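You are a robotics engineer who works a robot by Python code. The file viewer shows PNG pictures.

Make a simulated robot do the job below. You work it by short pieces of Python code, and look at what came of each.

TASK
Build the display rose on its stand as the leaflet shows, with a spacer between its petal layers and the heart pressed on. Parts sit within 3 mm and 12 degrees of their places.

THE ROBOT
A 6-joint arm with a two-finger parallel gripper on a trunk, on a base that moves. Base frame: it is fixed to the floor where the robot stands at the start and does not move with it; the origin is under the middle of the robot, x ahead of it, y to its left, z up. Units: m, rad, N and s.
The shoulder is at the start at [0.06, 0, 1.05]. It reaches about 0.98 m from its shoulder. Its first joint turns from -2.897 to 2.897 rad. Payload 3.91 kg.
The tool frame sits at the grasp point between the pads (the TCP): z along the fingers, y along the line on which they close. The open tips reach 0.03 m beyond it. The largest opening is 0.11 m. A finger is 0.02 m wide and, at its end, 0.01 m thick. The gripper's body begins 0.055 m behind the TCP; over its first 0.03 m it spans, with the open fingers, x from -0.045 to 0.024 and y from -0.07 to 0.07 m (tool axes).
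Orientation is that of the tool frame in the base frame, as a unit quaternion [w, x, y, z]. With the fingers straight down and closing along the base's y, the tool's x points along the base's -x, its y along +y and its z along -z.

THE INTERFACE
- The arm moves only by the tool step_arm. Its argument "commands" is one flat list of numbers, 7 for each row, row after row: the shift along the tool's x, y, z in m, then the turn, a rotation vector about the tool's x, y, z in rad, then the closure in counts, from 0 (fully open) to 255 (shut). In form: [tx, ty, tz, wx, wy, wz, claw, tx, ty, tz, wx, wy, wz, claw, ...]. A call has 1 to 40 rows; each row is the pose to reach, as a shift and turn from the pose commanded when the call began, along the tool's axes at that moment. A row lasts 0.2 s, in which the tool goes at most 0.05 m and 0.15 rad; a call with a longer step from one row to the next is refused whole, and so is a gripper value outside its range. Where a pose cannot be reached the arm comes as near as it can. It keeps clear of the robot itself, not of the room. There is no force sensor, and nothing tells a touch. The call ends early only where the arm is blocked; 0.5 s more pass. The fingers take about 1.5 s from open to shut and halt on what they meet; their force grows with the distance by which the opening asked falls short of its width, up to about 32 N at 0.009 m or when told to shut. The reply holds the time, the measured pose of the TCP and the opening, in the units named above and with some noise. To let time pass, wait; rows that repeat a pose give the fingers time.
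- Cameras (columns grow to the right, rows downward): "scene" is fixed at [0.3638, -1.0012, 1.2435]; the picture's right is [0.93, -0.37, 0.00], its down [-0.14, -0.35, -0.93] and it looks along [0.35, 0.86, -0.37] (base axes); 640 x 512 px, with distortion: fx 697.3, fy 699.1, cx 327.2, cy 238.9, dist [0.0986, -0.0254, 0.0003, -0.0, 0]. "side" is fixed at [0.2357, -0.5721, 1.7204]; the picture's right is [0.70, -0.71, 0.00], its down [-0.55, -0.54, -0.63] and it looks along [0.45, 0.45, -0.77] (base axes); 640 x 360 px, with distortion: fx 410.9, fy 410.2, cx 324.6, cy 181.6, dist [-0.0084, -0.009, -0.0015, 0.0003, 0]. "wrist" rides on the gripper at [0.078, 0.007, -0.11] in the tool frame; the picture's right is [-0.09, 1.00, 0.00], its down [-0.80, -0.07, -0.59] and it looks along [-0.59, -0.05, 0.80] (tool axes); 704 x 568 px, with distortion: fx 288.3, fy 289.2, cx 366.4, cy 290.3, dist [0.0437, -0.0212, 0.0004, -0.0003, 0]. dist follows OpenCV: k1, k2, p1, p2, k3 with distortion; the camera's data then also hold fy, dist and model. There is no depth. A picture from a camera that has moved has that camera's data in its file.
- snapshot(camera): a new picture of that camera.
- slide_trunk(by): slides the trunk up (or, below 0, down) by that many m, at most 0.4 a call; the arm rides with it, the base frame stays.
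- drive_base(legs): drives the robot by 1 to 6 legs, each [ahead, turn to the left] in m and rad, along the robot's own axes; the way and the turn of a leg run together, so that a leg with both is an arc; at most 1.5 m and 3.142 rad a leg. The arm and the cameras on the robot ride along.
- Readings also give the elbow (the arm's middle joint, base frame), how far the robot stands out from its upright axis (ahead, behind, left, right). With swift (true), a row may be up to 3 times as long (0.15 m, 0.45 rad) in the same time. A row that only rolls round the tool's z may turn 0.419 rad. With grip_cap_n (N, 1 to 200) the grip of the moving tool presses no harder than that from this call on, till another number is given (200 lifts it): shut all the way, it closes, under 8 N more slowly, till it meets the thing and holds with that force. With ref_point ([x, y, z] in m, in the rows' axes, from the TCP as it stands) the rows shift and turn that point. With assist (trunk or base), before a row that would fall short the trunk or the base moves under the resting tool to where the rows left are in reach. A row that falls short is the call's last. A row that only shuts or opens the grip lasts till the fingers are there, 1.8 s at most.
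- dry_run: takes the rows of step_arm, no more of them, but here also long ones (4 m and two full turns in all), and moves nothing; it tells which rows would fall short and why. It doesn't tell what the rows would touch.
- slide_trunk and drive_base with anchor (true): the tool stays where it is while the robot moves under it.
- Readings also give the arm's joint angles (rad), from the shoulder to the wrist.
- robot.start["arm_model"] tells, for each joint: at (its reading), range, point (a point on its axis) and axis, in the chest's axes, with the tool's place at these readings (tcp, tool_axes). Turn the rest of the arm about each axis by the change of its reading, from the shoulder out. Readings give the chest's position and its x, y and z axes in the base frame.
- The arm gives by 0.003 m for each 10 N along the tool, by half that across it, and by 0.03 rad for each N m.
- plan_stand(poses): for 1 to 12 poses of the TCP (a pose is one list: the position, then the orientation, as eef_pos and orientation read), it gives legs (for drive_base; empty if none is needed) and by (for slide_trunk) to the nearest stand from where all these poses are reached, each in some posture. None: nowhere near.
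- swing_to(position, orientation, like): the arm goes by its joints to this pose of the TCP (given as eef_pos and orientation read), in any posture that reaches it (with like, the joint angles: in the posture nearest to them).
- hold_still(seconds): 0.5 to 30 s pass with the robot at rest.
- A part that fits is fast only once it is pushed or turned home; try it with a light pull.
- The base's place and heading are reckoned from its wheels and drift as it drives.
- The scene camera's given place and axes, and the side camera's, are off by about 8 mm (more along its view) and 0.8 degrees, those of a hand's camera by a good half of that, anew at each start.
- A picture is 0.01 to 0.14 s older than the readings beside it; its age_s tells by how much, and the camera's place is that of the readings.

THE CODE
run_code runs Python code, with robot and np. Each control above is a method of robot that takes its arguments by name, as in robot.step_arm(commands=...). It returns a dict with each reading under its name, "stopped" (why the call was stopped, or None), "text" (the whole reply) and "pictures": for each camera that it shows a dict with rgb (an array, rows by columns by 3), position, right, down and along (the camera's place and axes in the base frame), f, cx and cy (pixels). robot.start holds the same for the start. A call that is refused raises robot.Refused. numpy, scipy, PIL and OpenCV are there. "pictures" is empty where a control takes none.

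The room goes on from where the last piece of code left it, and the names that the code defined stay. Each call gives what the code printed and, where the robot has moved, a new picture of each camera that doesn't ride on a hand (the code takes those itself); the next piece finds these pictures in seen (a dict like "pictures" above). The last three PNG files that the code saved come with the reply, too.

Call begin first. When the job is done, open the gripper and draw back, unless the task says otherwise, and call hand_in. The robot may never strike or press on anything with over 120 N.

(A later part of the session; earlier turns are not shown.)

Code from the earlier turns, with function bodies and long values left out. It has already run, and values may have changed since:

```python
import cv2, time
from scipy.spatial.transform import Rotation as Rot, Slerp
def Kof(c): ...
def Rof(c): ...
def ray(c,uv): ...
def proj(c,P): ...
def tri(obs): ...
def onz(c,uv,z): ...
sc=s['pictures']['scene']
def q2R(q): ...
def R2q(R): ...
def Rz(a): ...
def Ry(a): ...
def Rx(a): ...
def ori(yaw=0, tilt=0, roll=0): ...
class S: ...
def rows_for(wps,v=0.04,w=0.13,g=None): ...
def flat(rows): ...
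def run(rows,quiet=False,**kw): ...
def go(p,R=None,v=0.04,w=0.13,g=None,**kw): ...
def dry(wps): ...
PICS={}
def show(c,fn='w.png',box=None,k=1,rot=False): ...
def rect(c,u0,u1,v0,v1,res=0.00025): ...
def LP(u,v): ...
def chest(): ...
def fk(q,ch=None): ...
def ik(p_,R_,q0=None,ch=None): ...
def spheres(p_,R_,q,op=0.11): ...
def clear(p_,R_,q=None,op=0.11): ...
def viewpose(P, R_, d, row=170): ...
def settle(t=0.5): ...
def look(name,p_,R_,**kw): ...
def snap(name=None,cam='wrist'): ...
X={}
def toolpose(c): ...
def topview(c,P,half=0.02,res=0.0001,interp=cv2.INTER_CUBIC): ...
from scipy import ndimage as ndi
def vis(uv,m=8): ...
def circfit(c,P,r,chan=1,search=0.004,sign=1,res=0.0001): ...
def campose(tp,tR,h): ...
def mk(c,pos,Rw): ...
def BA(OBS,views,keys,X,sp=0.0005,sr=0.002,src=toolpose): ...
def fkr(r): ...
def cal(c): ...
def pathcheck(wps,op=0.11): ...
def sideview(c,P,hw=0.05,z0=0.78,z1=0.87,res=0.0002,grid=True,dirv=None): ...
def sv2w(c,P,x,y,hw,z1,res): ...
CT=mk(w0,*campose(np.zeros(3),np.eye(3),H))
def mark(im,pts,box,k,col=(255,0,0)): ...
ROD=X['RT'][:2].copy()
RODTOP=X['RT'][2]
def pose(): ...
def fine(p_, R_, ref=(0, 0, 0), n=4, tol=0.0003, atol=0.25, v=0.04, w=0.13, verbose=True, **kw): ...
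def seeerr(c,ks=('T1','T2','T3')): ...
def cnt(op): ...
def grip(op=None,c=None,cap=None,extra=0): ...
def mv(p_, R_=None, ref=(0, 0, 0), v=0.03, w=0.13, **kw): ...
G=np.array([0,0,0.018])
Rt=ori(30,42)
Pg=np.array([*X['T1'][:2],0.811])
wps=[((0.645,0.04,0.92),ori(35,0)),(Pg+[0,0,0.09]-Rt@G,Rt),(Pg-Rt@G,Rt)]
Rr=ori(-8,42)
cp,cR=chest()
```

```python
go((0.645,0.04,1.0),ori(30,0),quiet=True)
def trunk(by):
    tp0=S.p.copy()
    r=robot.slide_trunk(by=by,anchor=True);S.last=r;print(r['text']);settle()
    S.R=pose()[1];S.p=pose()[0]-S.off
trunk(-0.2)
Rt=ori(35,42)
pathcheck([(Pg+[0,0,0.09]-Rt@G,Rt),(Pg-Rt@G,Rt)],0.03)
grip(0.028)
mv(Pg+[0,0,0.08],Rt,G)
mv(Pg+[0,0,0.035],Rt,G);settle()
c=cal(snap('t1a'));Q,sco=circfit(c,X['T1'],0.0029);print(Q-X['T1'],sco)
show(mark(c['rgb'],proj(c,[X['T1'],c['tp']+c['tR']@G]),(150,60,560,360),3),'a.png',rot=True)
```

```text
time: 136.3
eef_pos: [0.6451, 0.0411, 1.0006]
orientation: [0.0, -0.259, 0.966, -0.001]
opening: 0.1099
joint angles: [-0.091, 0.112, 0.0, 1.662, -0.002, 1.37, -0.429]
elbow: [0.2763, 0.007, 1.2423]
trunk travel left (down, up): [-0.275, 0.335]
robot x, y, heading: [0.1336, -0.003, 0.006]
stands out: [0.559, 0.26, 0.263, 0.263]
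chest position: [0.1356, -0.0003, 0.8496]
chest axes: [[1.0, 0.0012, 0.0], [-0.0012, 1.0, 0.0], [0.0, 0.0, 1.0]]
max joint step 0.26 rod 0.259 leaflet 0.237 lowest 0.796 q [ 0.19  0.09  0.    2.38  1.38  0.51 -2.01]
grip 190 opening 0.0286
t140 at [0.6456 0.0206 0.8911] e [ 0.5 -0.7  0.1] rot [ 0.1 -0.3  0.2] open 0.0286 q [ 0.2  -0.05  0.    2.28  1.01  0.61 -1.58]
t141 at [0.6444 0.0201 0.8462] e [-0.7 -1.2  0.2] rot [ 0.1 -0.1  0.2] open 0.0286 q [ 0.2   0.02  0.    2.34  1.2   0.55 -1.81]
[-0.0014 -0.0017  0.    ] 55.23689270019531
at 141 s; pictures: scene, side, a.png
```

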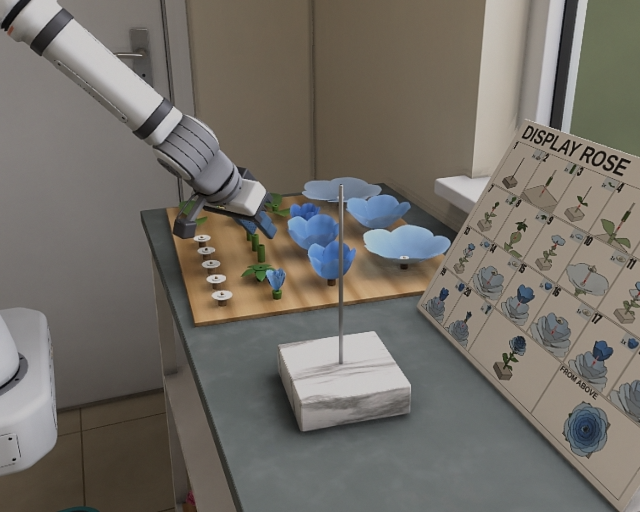

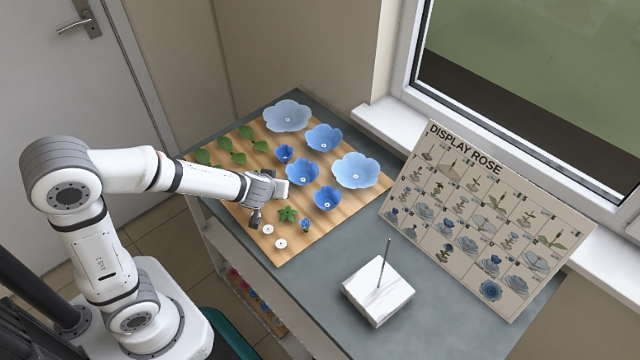

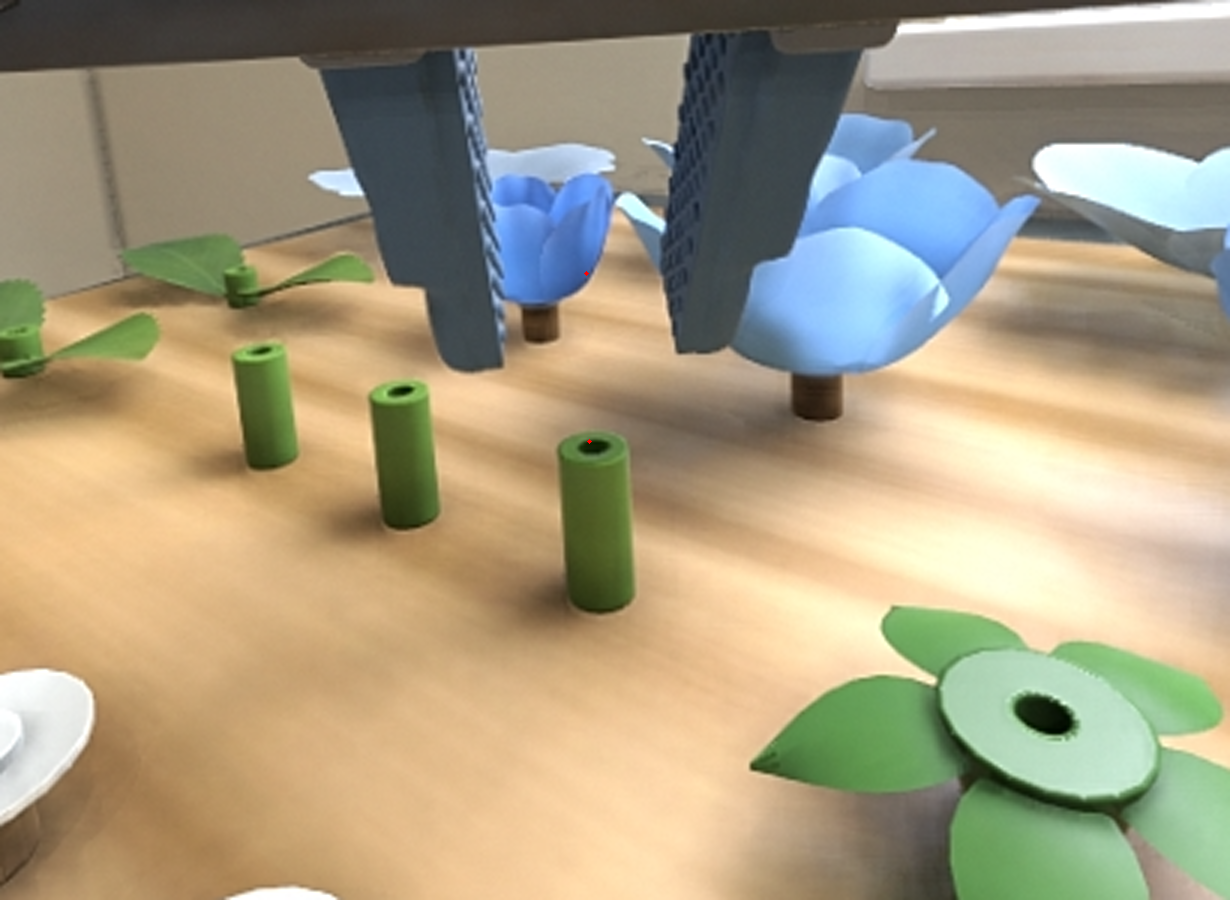

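```python
def intool(c,P): return c['tR'].T@(np.array(P)-c['tp'])
mv(Pg+[0,0,0.012],Rt,G,v=0.012);mv(Pg,Rt,G,v=0.006);settle()
c=cal(snap('t1b'));Q,sco=circfit(c,X['T1'],0.0029,search=0.005);print(Q-X['T1'],sco,intool(c,Q),intool(c,X['T1']))
show(mark(c['rgb'],proj(c,[X['T1'],c['tp']+c['tR']@G]),(260,160,460,340),5),'a.png',rot=True)
```

```text
t142 at [0.6457 0.0203 0.8229] e [ 0.6 -0.9 -0.1] rot [ 0.1 -0.2  0.2] open 0.0286 q [ 0.2   0.07  0.    2.37  1.32  0.53 -1.94]
t143 at [0.6452 0.0211 0.8111] e [ 0.1 -0.1  0.1] rot [ 0.  -0.2  0.3] open 0.0286 q [ 0.2   0.1   0.    2.38  1.38  0.52 -2.02]
[-0.0048 -0.0031  0.    ] 62.25532150268555 [0.0007 0.0005 0.0102] [-0.0035  0.0002  0.014 ]
at 143 s; pictures: scene, side, a.png
```

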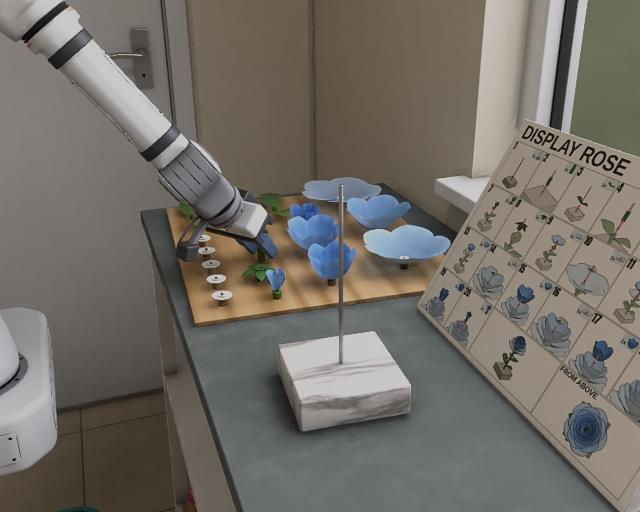

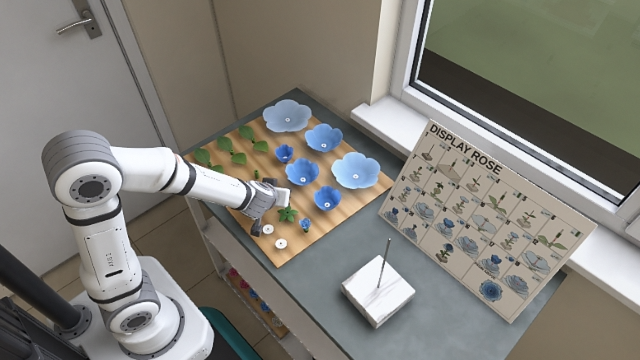

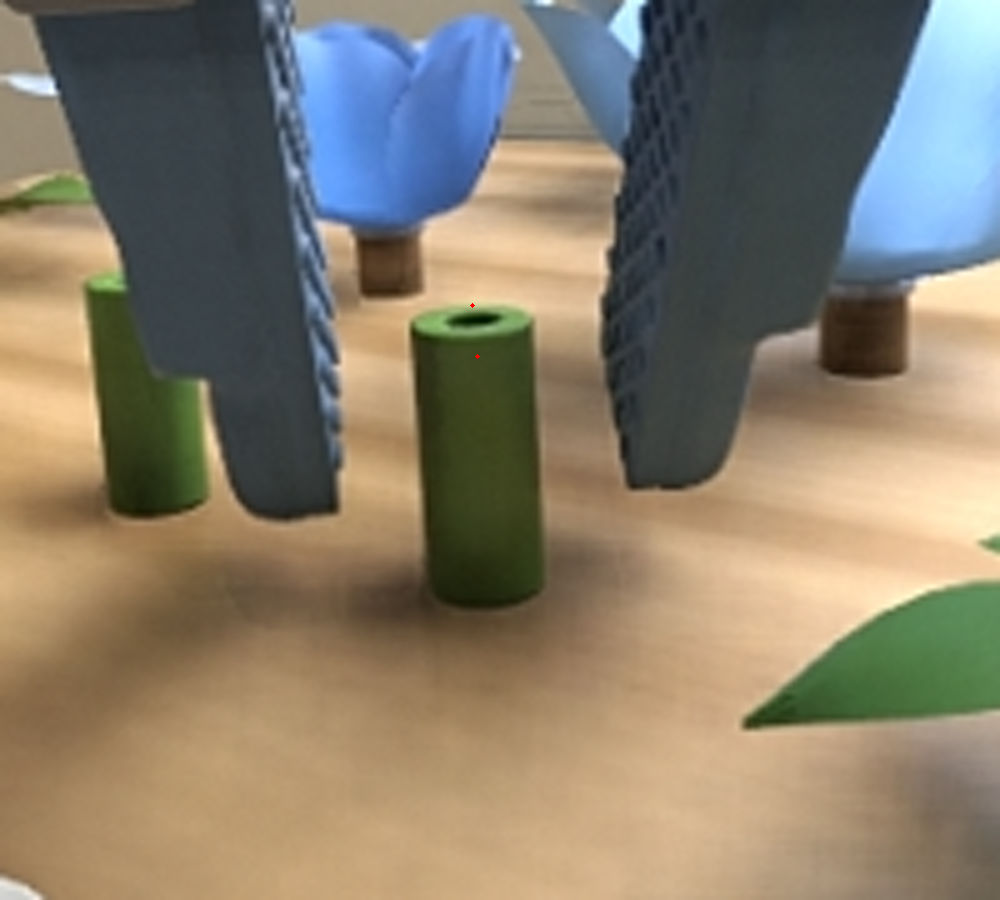

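```python
grip(c=255,cap=15);settle(0.8);print(S.last['opening']);c0=cal(snap('t1c'))
mv(Pg+[0,0,0.03],Rt,G,v=0.006);mv(Pg+[0,0,0.10],Rt,G);settle()
c=cal(snap('t1d'))
show(np.hstack([mark(c0['rgb'],proj(CT,G),(300,190,420,320),6),mark(c['rgb'],proj(CT,G),(300,190,420,320),6)]),'a.png',rot=True)
```

```text
grip 255 opening 0.0115
0.0115
t147 at [0.6459 0.021  0.8402] e [ 0.8 -0.2 -0.8] rot [ 0.1 -0.1  0.2] open 0.0115 q [ 0.2   0.04  0.    2.35  1.23  0.54 -1.84]
t148 at [0.6449 0.0205 0.9107] e [-0.2 -0.8 -0.3] rot [ 0.1 -0.1  0.2] open 0.0115 q [ 0.2  -0.08  0.    2.24  0.94  0.65 -1.49]
at 149 s; pictures: scene, side, a.png
```

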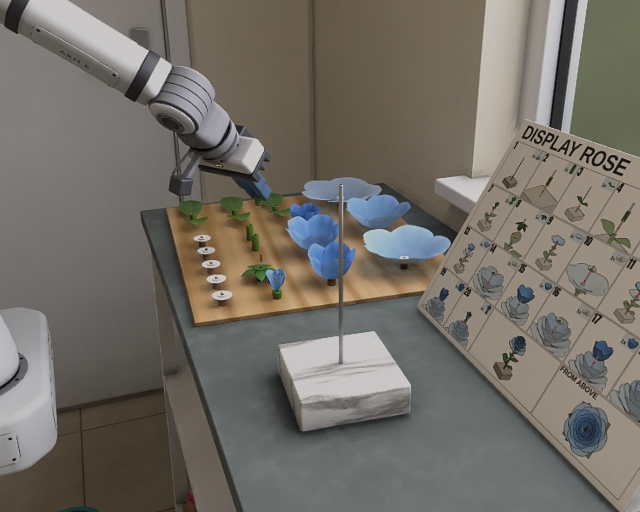

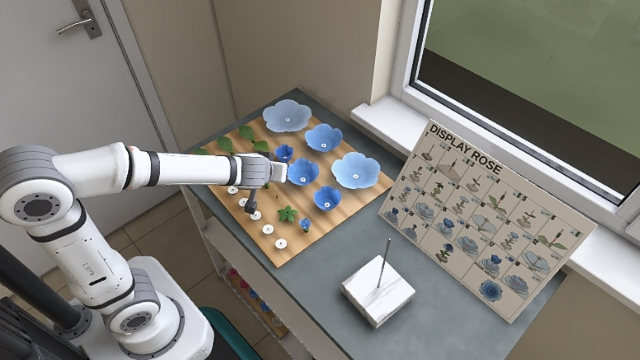

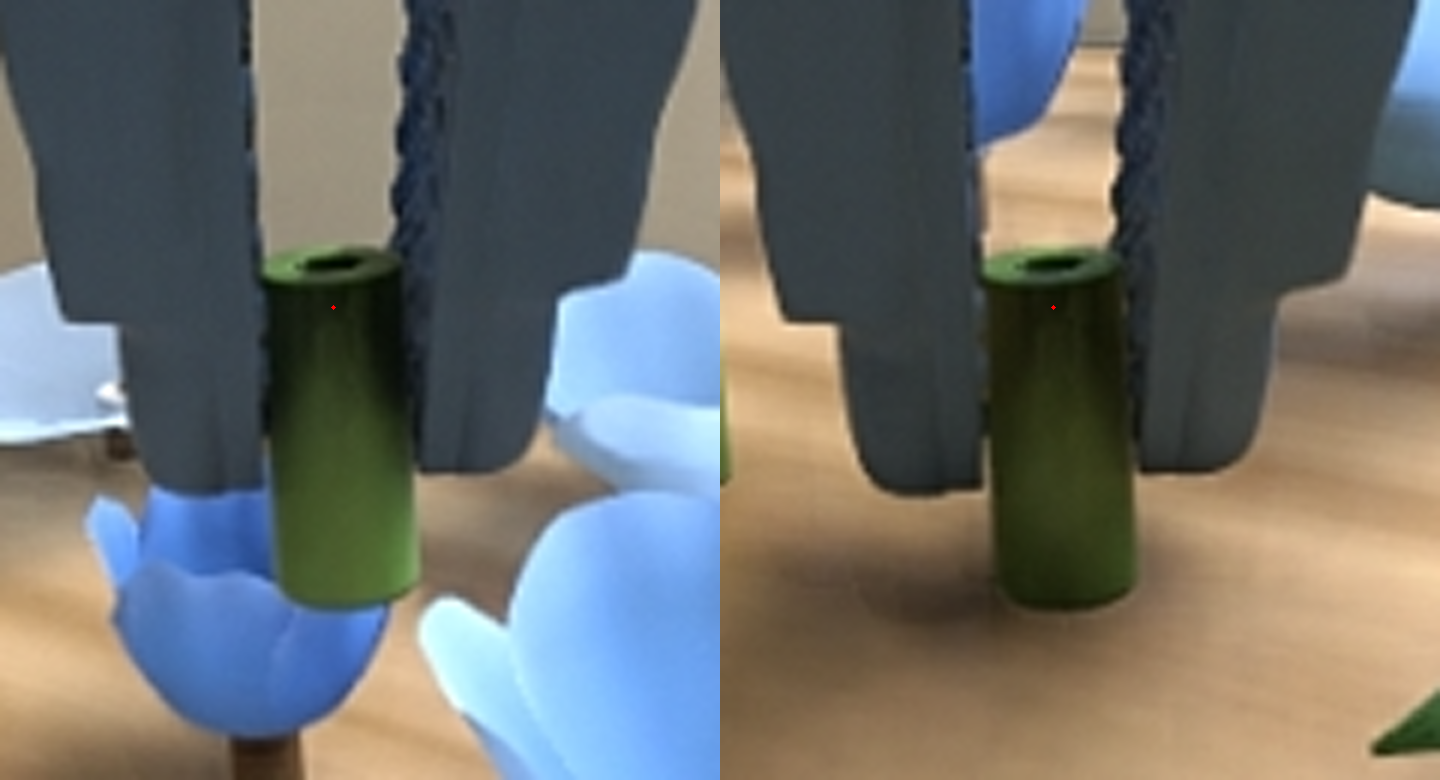

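```python
ref=G+Rt.T@np.array([0,0,-0.026])
mv((0.63,-0.10,1.08),ori(15,42),ref,v=0.04)
mv(np.r_[ROD,RODTOP+0.04],Rr,ref,v=0.04)
mv(np.r_[ROD,RODTOP+0.007],Rr,ref,v=0.012);settle()
def both(name,zc=None,hw=0.02,dz=0.03):
    c=cal(snap(name));d=snap(name+'_s','scene');zc=RODTOP if zc is None else zc
    P=np.r_[ROD,zc];a=sideview(c,P,hw,zc-dz,zc+dz,0.00007)
    b=cv2.resize(d['rgb'][155:215,321:361],None,fx=a.shape[0]/60,fy=a.shape[0]/60,interpolation=cv2.INTER_CUBIC)
    show(np.hstack([a,b[:a.shape[0]]]),'a.png');return c,d
c,d=both('t1e')
```

```text
t150 at [ 0.6311 -0.1009  1.0801] e [ 1.1 -0.9  0.1] rot [0.1 0.3 0.3] open 0.0115 q [ 0.45 -0.21  0.    1.82  0.54  1.01 -0.88]
t152 at [ 0.6269 -0.3677  1.0723] e [ 1.1 -1.2 -1. ] rot [ 0.2 -0.   0. ] open 0.0115 q [ 0.89  0.1   0.    1.52  0.56  1.02 -0.92]
t153 at [ 0.6275 -0.3686  1.0386] e [ 1.7 -2.1 -1.7] rot [ 0.1 -0.1 -0.1] open 0.0115 q [ 0.89  0.1   0.    1.61  0.6   0.94 -0.98]
at 154 s; pictures: scene, side, a.png
```

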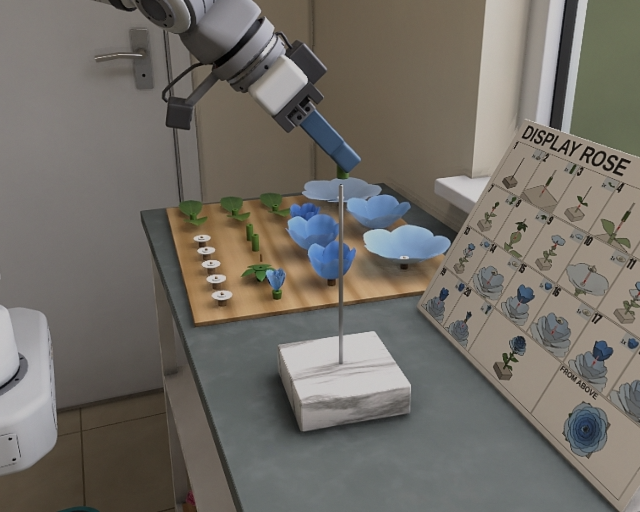

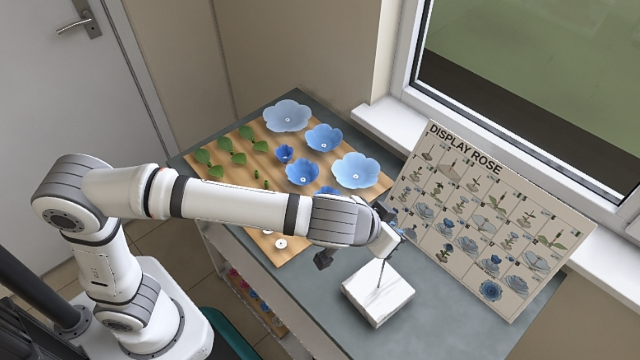

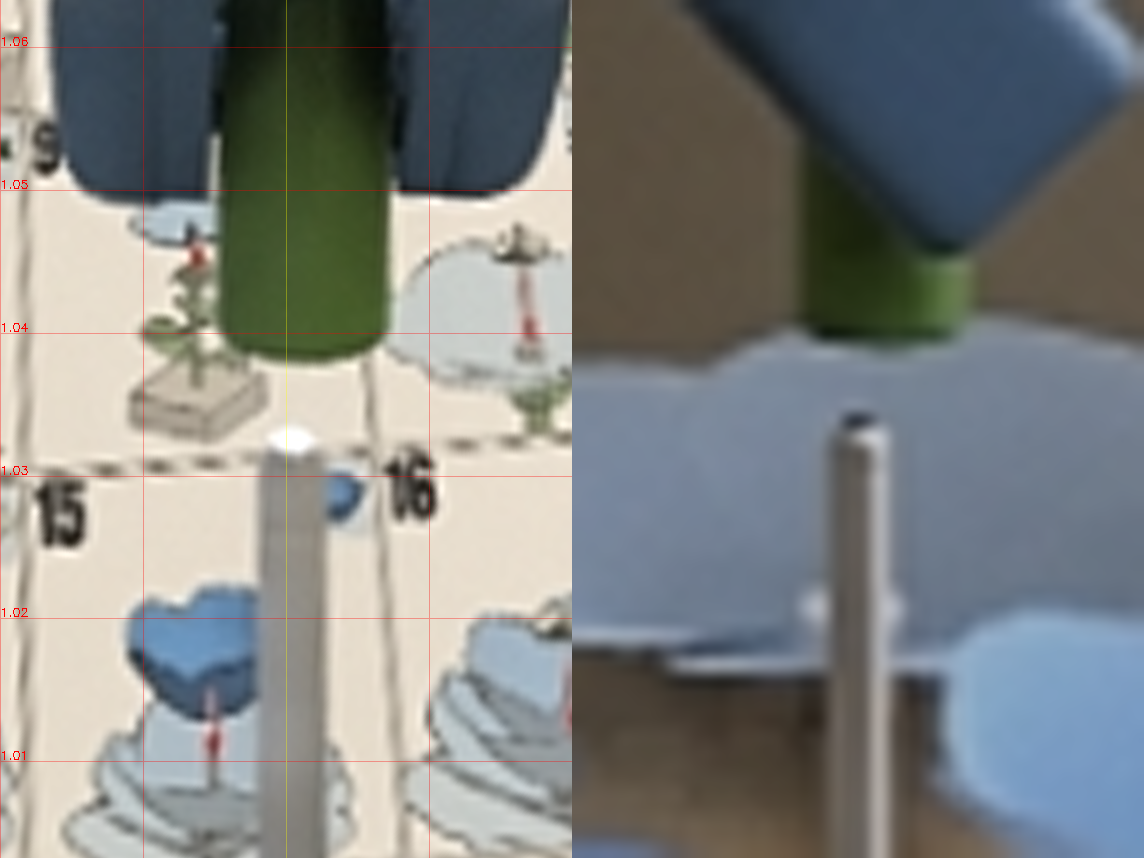

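```python
def edges2(c,P,z0,z1,width,search=0.005,res=0.00005,tolw=0.0006):
    hw=width/2+search+0.002
    im=sideview(c,P,hw,z0,z1,res,grid=False).astype(np.float32)
    gx=ndi.gaussian_filter1d(im,0.00025/res,axis=1,order=1)
    g=np.median(np.sqrt(np.linalg.norm(gx,axis=2)),axis=0)
    best=(-1,0,0);n=len(g)
    for wd in range(int((width-tolw)/res),int((width+tolw)/res)+1):
        s_=g[:n-wd]*g[wd:];cen=(np.arange(n-wd)+wd/2)*res-hw;s_=np.where(abs(cen)<search,s_,0);i=s_.argmax()
        if s_[i]>best[0]: best=(s_[i],cen[i],wd*res)
    return best[1],best[2]
def rtdir(c,P):
    d=np.array(P[:2])-c['position'][:2];d/=np.linalg.norm(d);return np.array([d[1],-d[0]])
SCR=rtdir(sc,ROD);RODCOL=340.85
def green_scene(d,r0,r1):
    im=d['rgb'][r0:r1,325:358].astype(float);g=((im[...,1]-np.maximum(im[...,0],im[...,2]))/(im.sum(2)+30)).mean(0)
    x=np.arange(0,32,0.02);gi=np.interp(x,np.arange(33),g);lo=np.median(np.r_[g[:4],g[-4:]]);m=gi>(lo+0.5*(np.percentile(g,85)-lo))
    return 325+(x[m].min()+x[m].max())/2,x[m].max()-x[m].min()
def meas_cyl(name,ref,dia=0.012,hz=(0.002,0.007),pic=True):
    c=cal(snap(name));d=snap(name+'_s','scene');P=np.r_[ROD,RODTOP];zb=(c['tp']+c['tR']@ref)[2]
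    ur,wr=edges2(c,P,RODTOP-0.022,RODTOP-0.004,0.005,0.003);up,wp=edges2(c,P,zb+hz[0],zb+hz[1],dia)
    row=184.5-(zb-RODTOP)/0.00108;r1=int(round(row-1.2));col,wc=green_scene(d,r1-3,r1)
    e=np.linalg.solve(np.array([rtdir(c,P),SCR]),[up-ur,(col-RODCOL)*0.00103])
    print('wrist rod %.2f part %.2f (w %.1f %.1f) scene %.2f (w %.1f) -> e'%(ur*1e3,up*1e3,wr*1e3,wp*1e3,col-RODCOL,wc),(e*1000).round(2),'fk e',((c['tp']+c['tR']@ref-P)*1000).round(1))
    return e
def nudge(d,hop=0.004,**kw):
    # shift by d, by way of a small hop so that every joint breaks free and comes from above
    p1=S.p+np.array(d,float)
    run([(p1+[0,0,hop],S.R,S.g),(p1+[0,0,hop],S.R,S.g),(p1+[0,0,hop/2],S.R,S.g),(p1,S.R,S.g),(p1,S.R,S.g)],quiet=True,**kw);settle()
def pic2(name,zc=None,hw=0.016,dz=0.02,fn='a.png',res=0.0001):
    c=cal(name);d=PICS[name+'_s'];zc=RODTOP if zc is None else zc
    a=sideview(c,np.r_[ROD,zc],hw,zc-dz,zc+dz,res);r0=int(round(proj(sc,np.r_[ROD,zc])[1]-proj(sc,np.r_[ROD,RODTOP])[1]+184.5));n=int(dz*1000);m=int(hw*1000)
    b=cv2.resize(d['rgb'][r0-n:r0+n,341-m:341+m],None,fx=a.shape[0]/(2*n),fy=a.shape[0]/(2*n),interpolation=cv2.INTER_CUBIC)
    im=np.hstack([a,b[:a.shape[0]]])
    if fn: show(im,fn)
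    return im
def align_cyl(name,ref,tol=0.0005,n=6,**kw):
    for i in range(n):
        e=meas_cyl(name,ref,**kw)
        if np.linalg.norm(e)<tol: return True
        if np.linalg.norm(e)>0.006: return False
        nudge(np.r_[-e*(1 if i==0 else 0.8),0])
    return False
print(align_cyl('t1f',ref));pic2('t1f');
```

```text
wrist rod 0.38 part 1.25 (w 5.0 12.0) scene 1.76 (w 11.1) -> e [ 1.48 -1.18] fk e [ 1.3 -1.6  5. ]
wrist rod -0.05 part -0.87 (w 4.8 12.2) scene -0.63 (w 11.3) -> e [-0.33  0.91] fk e [-0.6  1.   5.3]
wrist rod -0.05 part 0.18 (w 4.9 12.2) scene -0.23 (w 11.5) -> e [-0.32 -0.16] fk e [-0.3 -0.2  6.1]
True
at 157 s; pictures: scene, side, a.png
```

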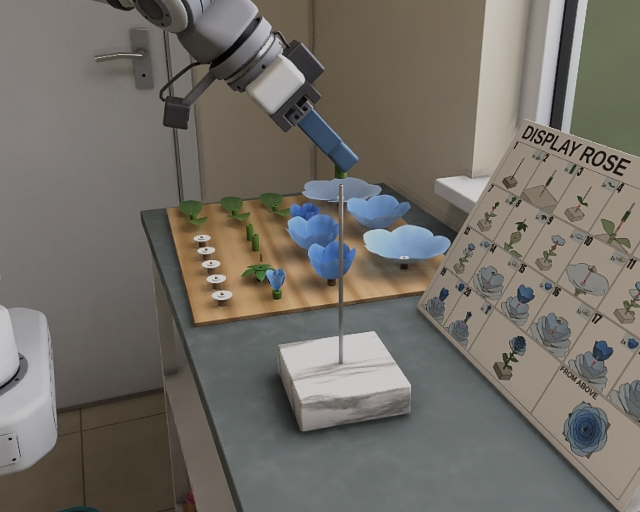

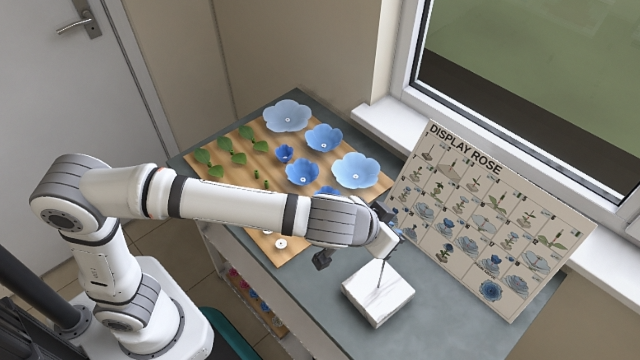

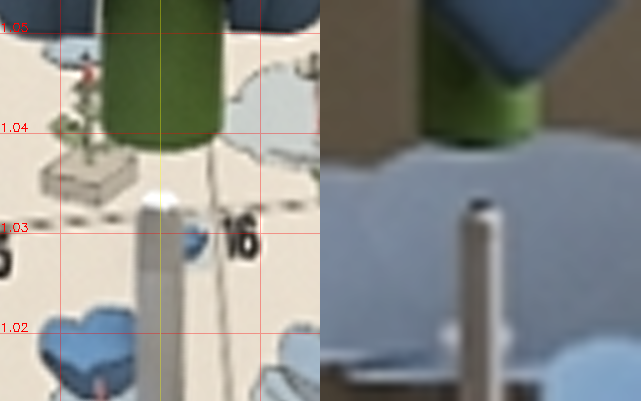

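```python
def down(dz,ref,v=0.003,dxy=(0,0)):
    p1=S.p+np.array([dxy[0],dxy[1],-dz]);run(rows_for([(p1,None)],v)+[(p1,S.R,S.g)],quiet=True)
    tp,tR=pose();P=tp+tR@ref;lag=(tp-S.p)*1000
    print('t%.0f'%S.last['time'],'ref-rod',((P-np.r_[ROD,RODTOP])*1000).round(1),'z %.4f'%P[2],'fk-cmd',lag.round(1),np.degrees(Rot.from_matrix(tR@S.R.T).as_rotvec()).round(1),'open',S.last['opening'])
    return P,lag
down(0.0005,ref);down(0.011,ref);settle()
snap('t1g');snap('t1g_s','scene')
def hand(name,box=(300,190,420,320),k=3): return cv2.resize(PICS[name]['rgb'][box[1]:box[3],box[0]:box[2]],None,fx=k,fy=k,interpolation=cv2.INTER_CUBIC)[::-1,::-1]
def hcat(ims):
    h=max(i.shape[0] for i in ims);return np.hstack([np.pad(i,((0,h-i.shape[0]),(0,4),(0,0))) for i in ims])
show(hcat([pic2('t1g',fn=None),hand('t1f'),hand('t1g')]),'a.png')
```

```text
t158 ref-rod [-0.5 -0.1  4.5] z 1.0378 fk-cmd [ 2.2 -0.4 -2. ] [ 0.2 -0.  -0.1] open 0.0115
t159 ref-rod [-0.1 -0.1 -5.2] z 1.0281 fk-cmd [ 2.5 -0.3 -0.7] [ 0.1 -0.2 -0.1] open 0.0115
at 159 s; pictures: scene, side, a.png
```

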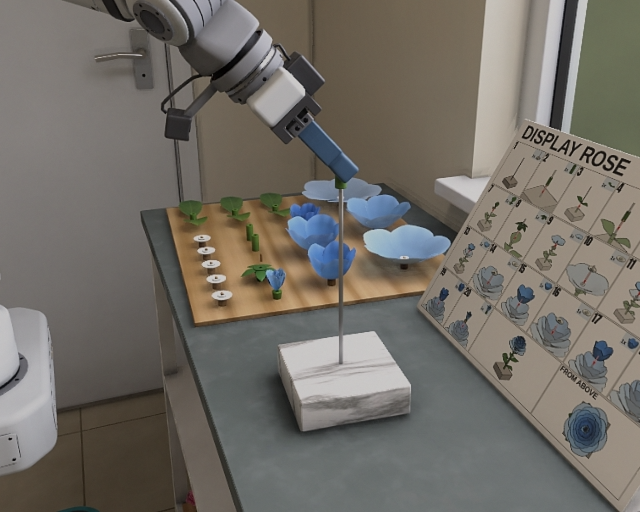

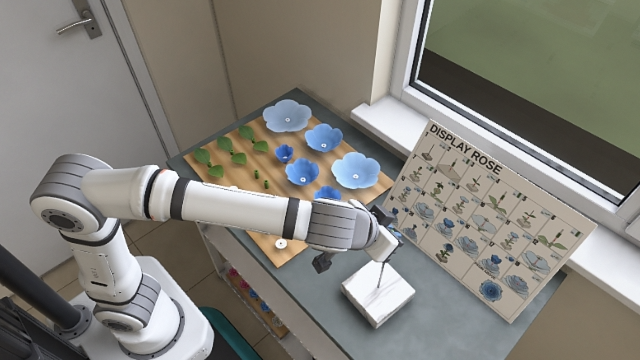

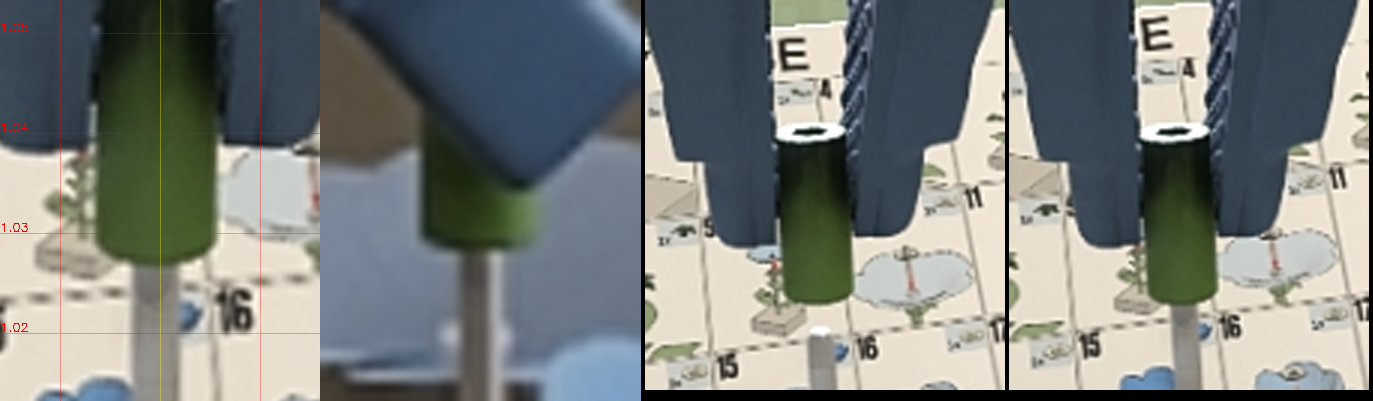

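```python
def rodcol(d,rows=(192,200)):
    im=d['rgb'][rows[0]:rows[1],333:350].astype(float).mean(0);g=np.gradient(im.mean(1));return im.mean(1).round(0)
def slide(ztarget,ref,step=0.025,v=0.008,aim=(0,0)):
    e=np.zeros(2)
    while True:
        tp,tR=pose();P=tp+tR@ref;dz=min(step,P[2]-ztarget)
        if dz<0.001: break
        e=P[:2]-ROD-np.array(aim)
        P2,lag=down(dz,ref,v,np.clip(-0.6*e,-0.0007,0.0007))
        if (P[2]-P2[2])<dz-0.003: print('LAG');return False
        if dz<step: break
    return True
slide(0.96,ref);settle();snap('t1h');d=snap('t1h_s','scene')
print(rodcol(sc),rodcol(d),sep='\n')
show(hcat([hand('t1g'),hand('t1h')]),'a.png')
```

```text
t160 ref-rod [  0.4   0.  -29.5] z 1.0038 fk-cmd [ 3.1  0.  -0. ] [ 0.2 -0.2 -0.1] open 0.0115
t162 ref-rod [  0.   -0.2 -54.7] z 0.9786 fk-cmd [ 2.9 -0.1 -0.3] [ 0.1 -0.2 -0.1] open 0.0115
t162 ref-rod [  0.3   0.1 -74. ] z 0.9593 fk-cmd [ 3.3 -0.  -0.9] [ 0.2 -0.  -0. ] open 0.0115
[122. 120. 120. 120. 132. 131.  86.  89. 105. 175. 143. 118. 117. 118. 118. 120. 125.]
[122. 120. 120. 121. 136. 131.  54.  67.  97. 176. 143. 117. 116. 118. 118. 120. 126.]
at 163 s; pictures: scene, side, a.png
```

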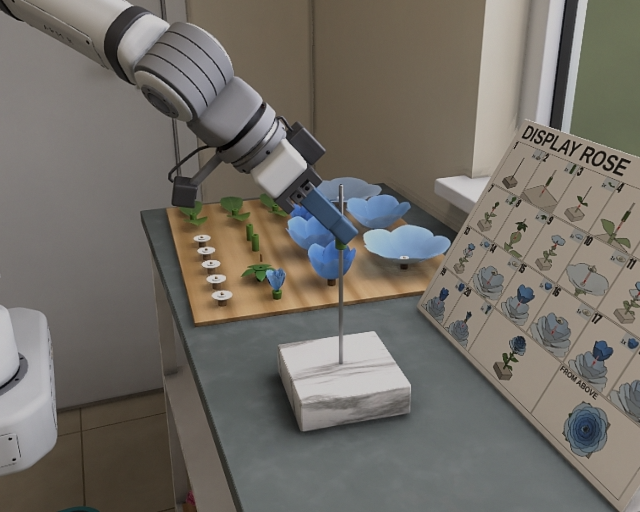

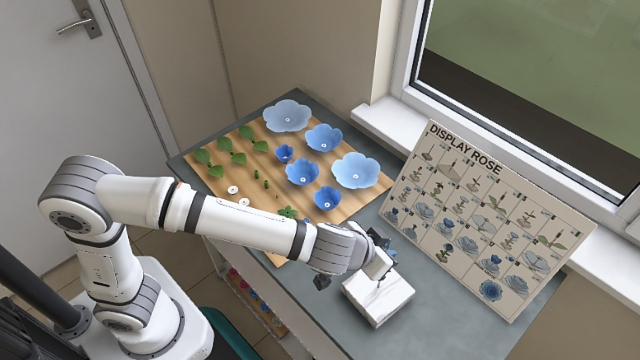

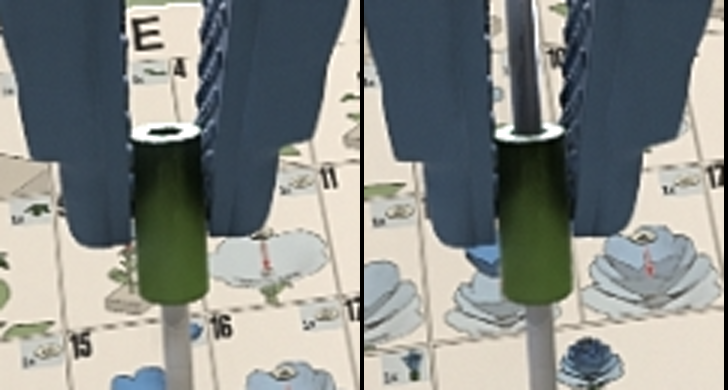

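```python
slide(0.845,ref);settle();c=cal(snap('t1h'));d=snap('t1h_s','scene')
print(rodcol(d))
show(sideview(c,np.r_[ROD,0.83],0.025,0.81,0.86,0.0001),'a.png')
```

```text
t164 ref-rod [ -0.1   0.1 -98.2] z 0.9351 fk-cmd [ 3.  -0.1 -0.2] [ 0.1 -0.3 -0.1] open 0.0115
t165 ref-rod [   0.    -0.2 -124.3] z 0.9090 fk-cmd [ 3.1 -0.3 -1.3] [ 0.  -0.2 -0.1] open 0.0115
t166 ref-rod [  -0.2    0.1 -149. ] z 0.8843 fk-cmd [ 2.8 -0.2 -1. ] [ 0.1 -0.2 -0.1] open 0.0115
t168 ref-rod [   0.2   -0.2 -174.2] z 0.8591 fk-cmd [ 3.1 -0.3 -1.1] [ 0.  -0.2 -0.2] open 0.0115
t168 ref-rod [   0.1    0.2 -188.2] z 0.8451 fk-cmd [ 3.2 -0.2 -1. ] [ 0.1 -0.1 -0. ] open 0.0115
[122. 121. 120. 121. 132. 135. 115. 101. 110. 176. 144. 118. 117. 118. 118. 121. 126.]
at 169 s; pictures: scene, side, a.png
```

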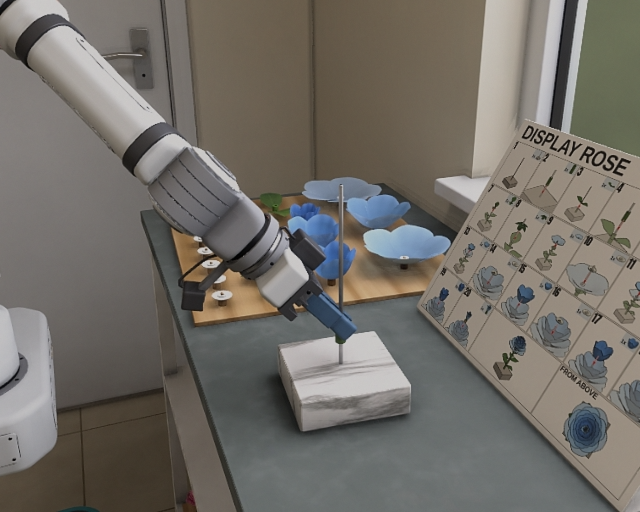

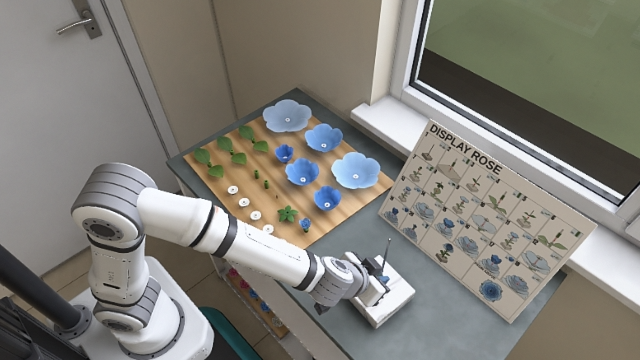

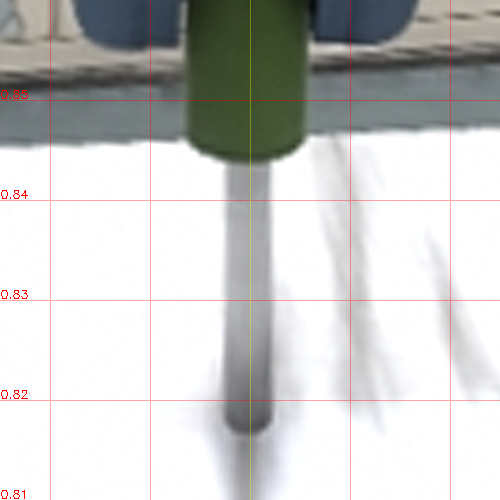

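```python
ZST=0.818
slide(ZST+0.0012,ref,step=0.015)
grip(0.028,extra=1);settle();c=cal(snap('t1i'))
def back(yaw,d=0.05,up=0.02):
    hd=np.array([np.cos(np.radians(yaw)),np.sin(np.radians(yaw)),0])
    go(S.p-hd*d+[0,0,up],v=0.015,quiet=True)
back(-8)
go(np.r_[S.p[:2],1.0],quiet=True)
show(sideview(c,np.r_[ROD,0.83],0.025,0.81,0.86,0.00015),'a.png')
X['T2'][2]=X['T3'][2]=0.8153
Rt=ori(40,42);Pg=np.array([*X['T2'][:2],0.811])
pathcheck([((0.58,-0.15,1.0),ori(15,42)),(Pg+[0,0,0.09]-Rt@G,Rt),(Pg-Rt@G,Rt)],0.03)
```

```text
t170 ref-rod [   0.5    0.3 -202.5] z 0.8307 fk-cmd [ 3.4  0.3 -0.4] [ 0.  -0.2 -0.2] open 0.0115
t170 ref-rod [   0.2    0.1 -213.6] z 0.8197 fk-cmd [3.4 0.3 0. ] [ 0.  -0.2 -0.1] open 0.0115
grip 190 opening 0.0276
max joint step 0.19 rod 0.039 leaflet 0.261 lowest 0.796 q [ 0.07  0.11  0.    2.36  1.39  0.49 -1.99]
at 174 s; pictures: scene, side, a.png
```

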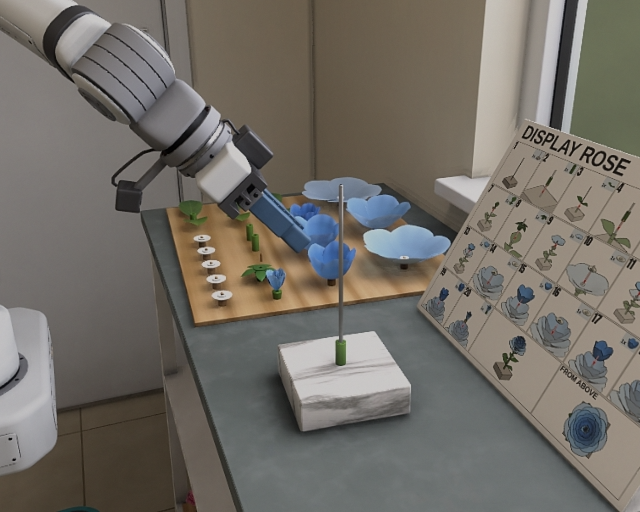

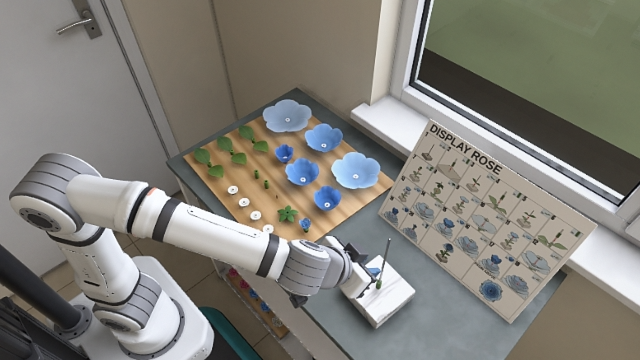

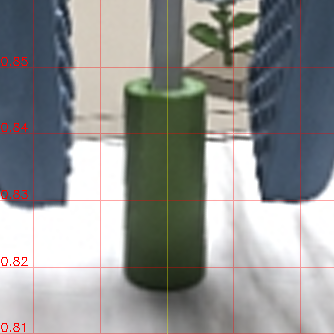

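```python
def rot2(u,v): return (704-u/2-0.5,360-v/2-0.5)
tips={'F1-':[('B11',327,129),('B5',533,80)],'F1+':[('B11',567,130),('w1',634,126)],
'F2-':[('B1',354.5,93),('B5',399,81),('B11',337,237)],'F2+':[('B1',599,90),('C2',*rot2(1029,546))],
'F3-':[('B1',357,213),('B5',267,81),('B11',340,311)],'F3+':[('B1',552,207.5),('C2',*rot2(559,541)),('C3',*rot2(984,562))]}
X['F1']=np.array([0.5813,0.2577,0.8015])
for k,v in tips.items():
    P,e=tri([(cal(a),(u,w)) for a,u,w in v]);d=P-X[k[:2]];print(k,P,np.round(np.array(e)*1e3,1),'r %.4f dz %.4f ang %.1f'%(np.hypot(*d[:2]),d[2],np.degrees(np.arctan2(d[1],d[0]))))
show(np.vstack([sideview(cal('t1a'),X['F3'],0.085,0.78,0.825,0.00015,dirv=(np.cos(np.radians(-5)),np.sin(np.radians(-5)))),sideview(cal('B10'),X['F3'],0.085,0.78,0.825,0.00015,dirv=(np.cos(np.radians(-5)),np.sin(np.radians(-5))))]),'a.png')
show(hcat([topview(cal('B11'),X['F1'],0.085,0.0004),topview(cal('B1'),X['F2'],0.085,0.0004),topview(cal('B1'),X['F3'],0.085,0.0004)]),'b.png')
```

```text
F1- [0.5737 0.1783 0.8069] [0.1 0.1] r 0.0798 dz 0.0054 ang -95.5
F1+ [0.5884 0.3406 0.7975] [2.6 2.6] r 0.0832 dz -0.0040 ang 85.1
F2- [0.6536 0.1716 0.8019] [0.8 0.2 0.7] r 0.0794 dz 0.0001 ang -95.3
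F2+ [0.6671 0.331  0.8019] [0.2 0.2] r 0.0806 dz 0.0000 ang 85.7
F3- [0.7337 0.1635 0.8047] [0.1 0.2 0.2] r 0.0802 dz 0.0028 ang -95.0
F3+ [0.7469 0.324  0.8016] [1.1 0.6 0.5] r 0.0808 dz -0.0002 ang 85.5
at 174 s; pictures: a.png, b.png
```

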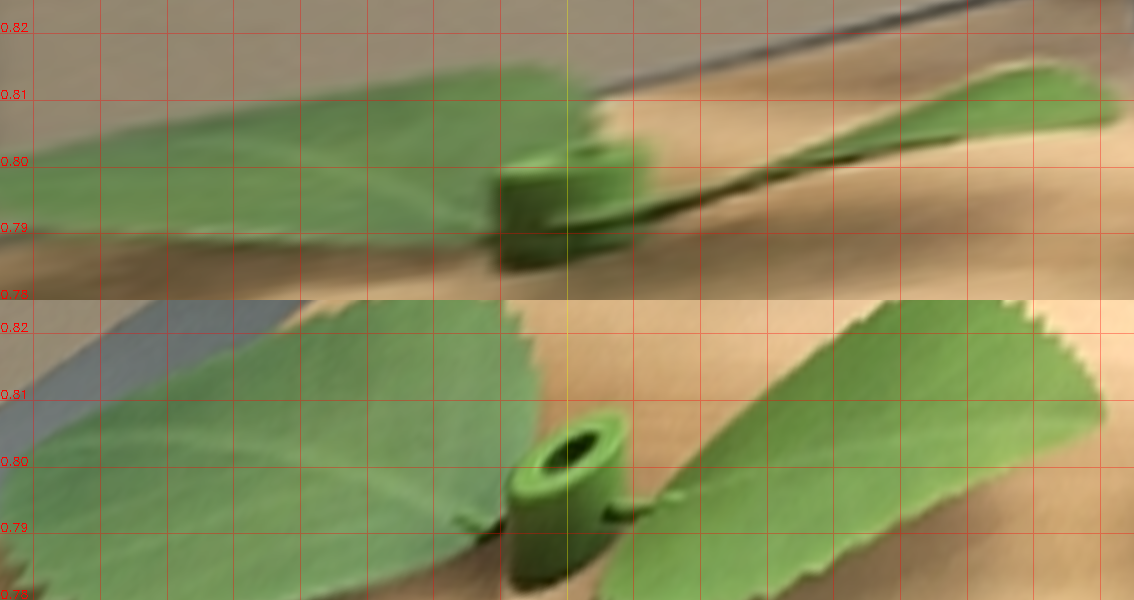

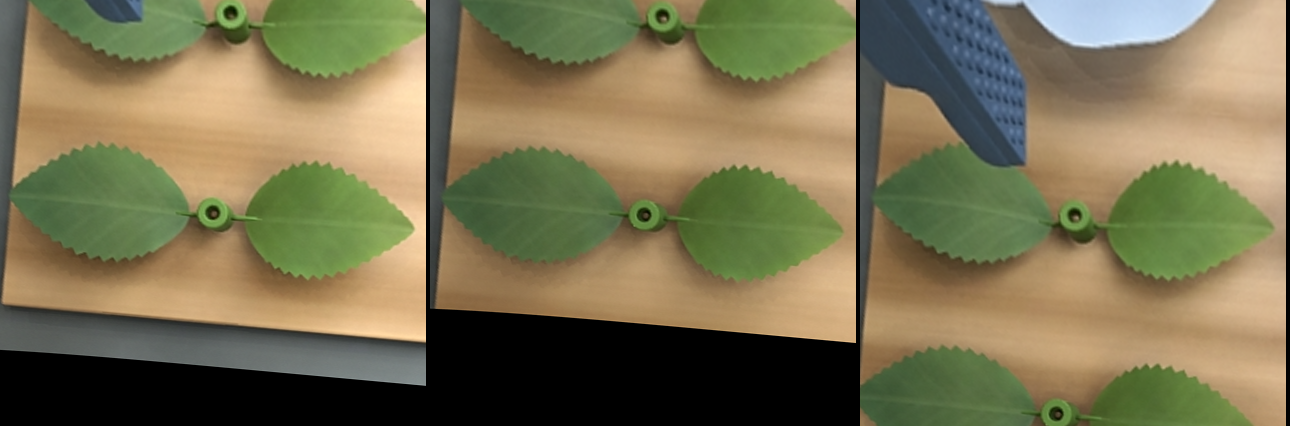

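```python
X['F1']=np.array([0.5812,0.2575,0.801]);X['F2'][2]=X['F3'][2]=0.801
Rt=ori(-95.2,42);Pg=np.array([*X['F1'][:2],0.806])
wps=[((0.60,-0.15,1.0),ori(0,15)),((0.60,0.10,0.98),ori(-60,15)),(Pg+[0,0,0.09]-Rt@G,Rt)]
pathcheck(wps+[(Pg-Rt@G,Rt)],0.03)
run(rows_for(wps),quiet=True)
mv(Pg+[0,0,0.04],Rt,G,v=0.015);settle()
c=cal(snap('f1a'));Q,sco=circfit(c,X['F1'],0.0029);print(Q-X['F1'],sco)
show(mark(c['rgb'],proj(c,[X['F1'],c['tp']+c['tR']@G]),(260,100,460,320),3),'a.png',rot=True)
```

```text
max joint step 0.19 rod 0.038 leaflet 0.273 lowest 0.791 q [-0.79  0.58  0.    1.63 -0.44  1.54  2.61]
t180 at [0.5819 0.2572 0.8464] e [ 0.7 -0.3  0.4] rot [-0.1 -0.1  0. ] open 0.0276 q [-0.79  0.53  0.    1.6  -0.44  1.62  2.57]
[ 0.0001 -0.0006  0.    ] 112.9678726196289
at 181 s; pictures: scene, side, a.png
```

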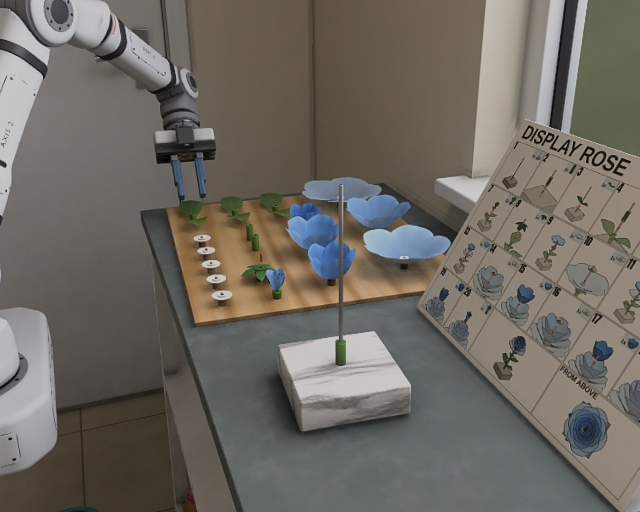

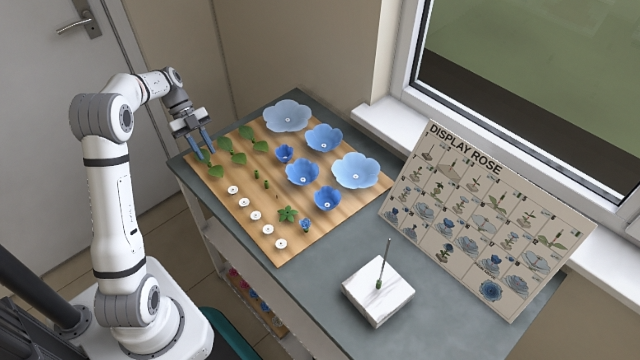

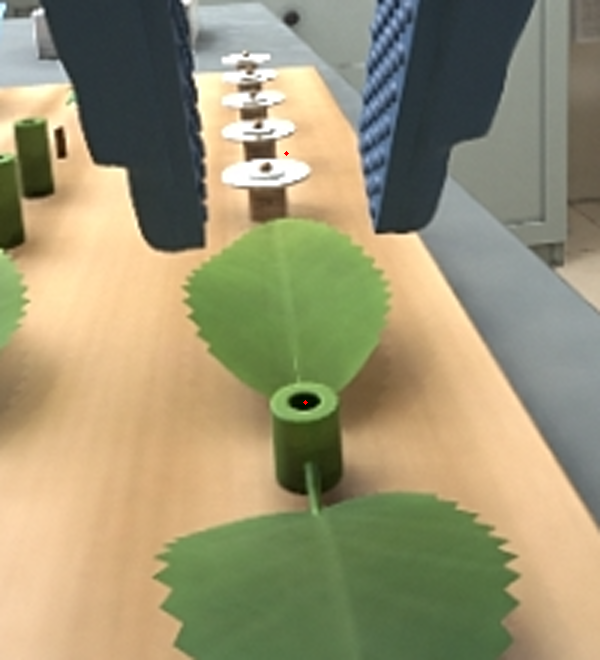

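```python
def lateral_to(name,Ptop,dia,hz=(-0.009,-0.003)):
    # sideways offset of an upright cylinder from the middle of the pads (tool y), by the wrist picture
    c=cal(snap(name));u,w_=edges2(c,Ptop,Ptop[2]+hz[0],Ptop[2]+hz[1],dia,0.004)
    Q=np.r_[Ptop[:2]+u*rtdir(c,Ptop),Ptop[2]];t=intool(c,Q);print('in tool',(t*1000).round(1),'w %.1f'%(w_*1e3));return t,c
def descend_grasp(name,Pg,Rt,G,Ptop,dia,hz=(-0.009,-0.003),h=0.012):
    mv(Pg+[0,0,h],Rt,G,v=0.012);mv(Pg,Rt,G,v=0.004);settle()
    for i in range(3):
        t,c=lateral_to(name,Ptop,dia,hz);ez=(c['tp']+c['tR']@G-Pg)
        if abs(t[1])<0.0005 and abs(ez[2])<0.001: break
        if abs(t[1])>0.003: raise RuntimeError('off')
        nudge(c['tR'][:,1]*t[1]*0.9-np.array([0,0,ez[2]*0.7]),hop=0.003)
    return c
c=descend_grasp('f1b',Pg,Rt,G,X['F1'],0.012,(-0.007,-0.002))
show(hand('f1b',(280,170,440,320),4),'a.png')
```

```text
t182 at [0.5811 0.258  0.8174] e [-0.1  0.5 -0.6] rot [-0.1 -0.   0. ] open 0.0276 q [-0.79  0.57  0.    1.62 -0.44  1.56  2.6 ]
t183 at [0.5812 0.2582 0.8064] e [0.  0.7 0.4] rot [-0.   0.   0.1] open 0.0276 q [-0.79  0.58  0.    1.63 -0.44  1.54  2.61]
in tool [ 3.1 -0.3 22.4] w 12.1
at 183 s; pictures: scene, side, a.png
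```

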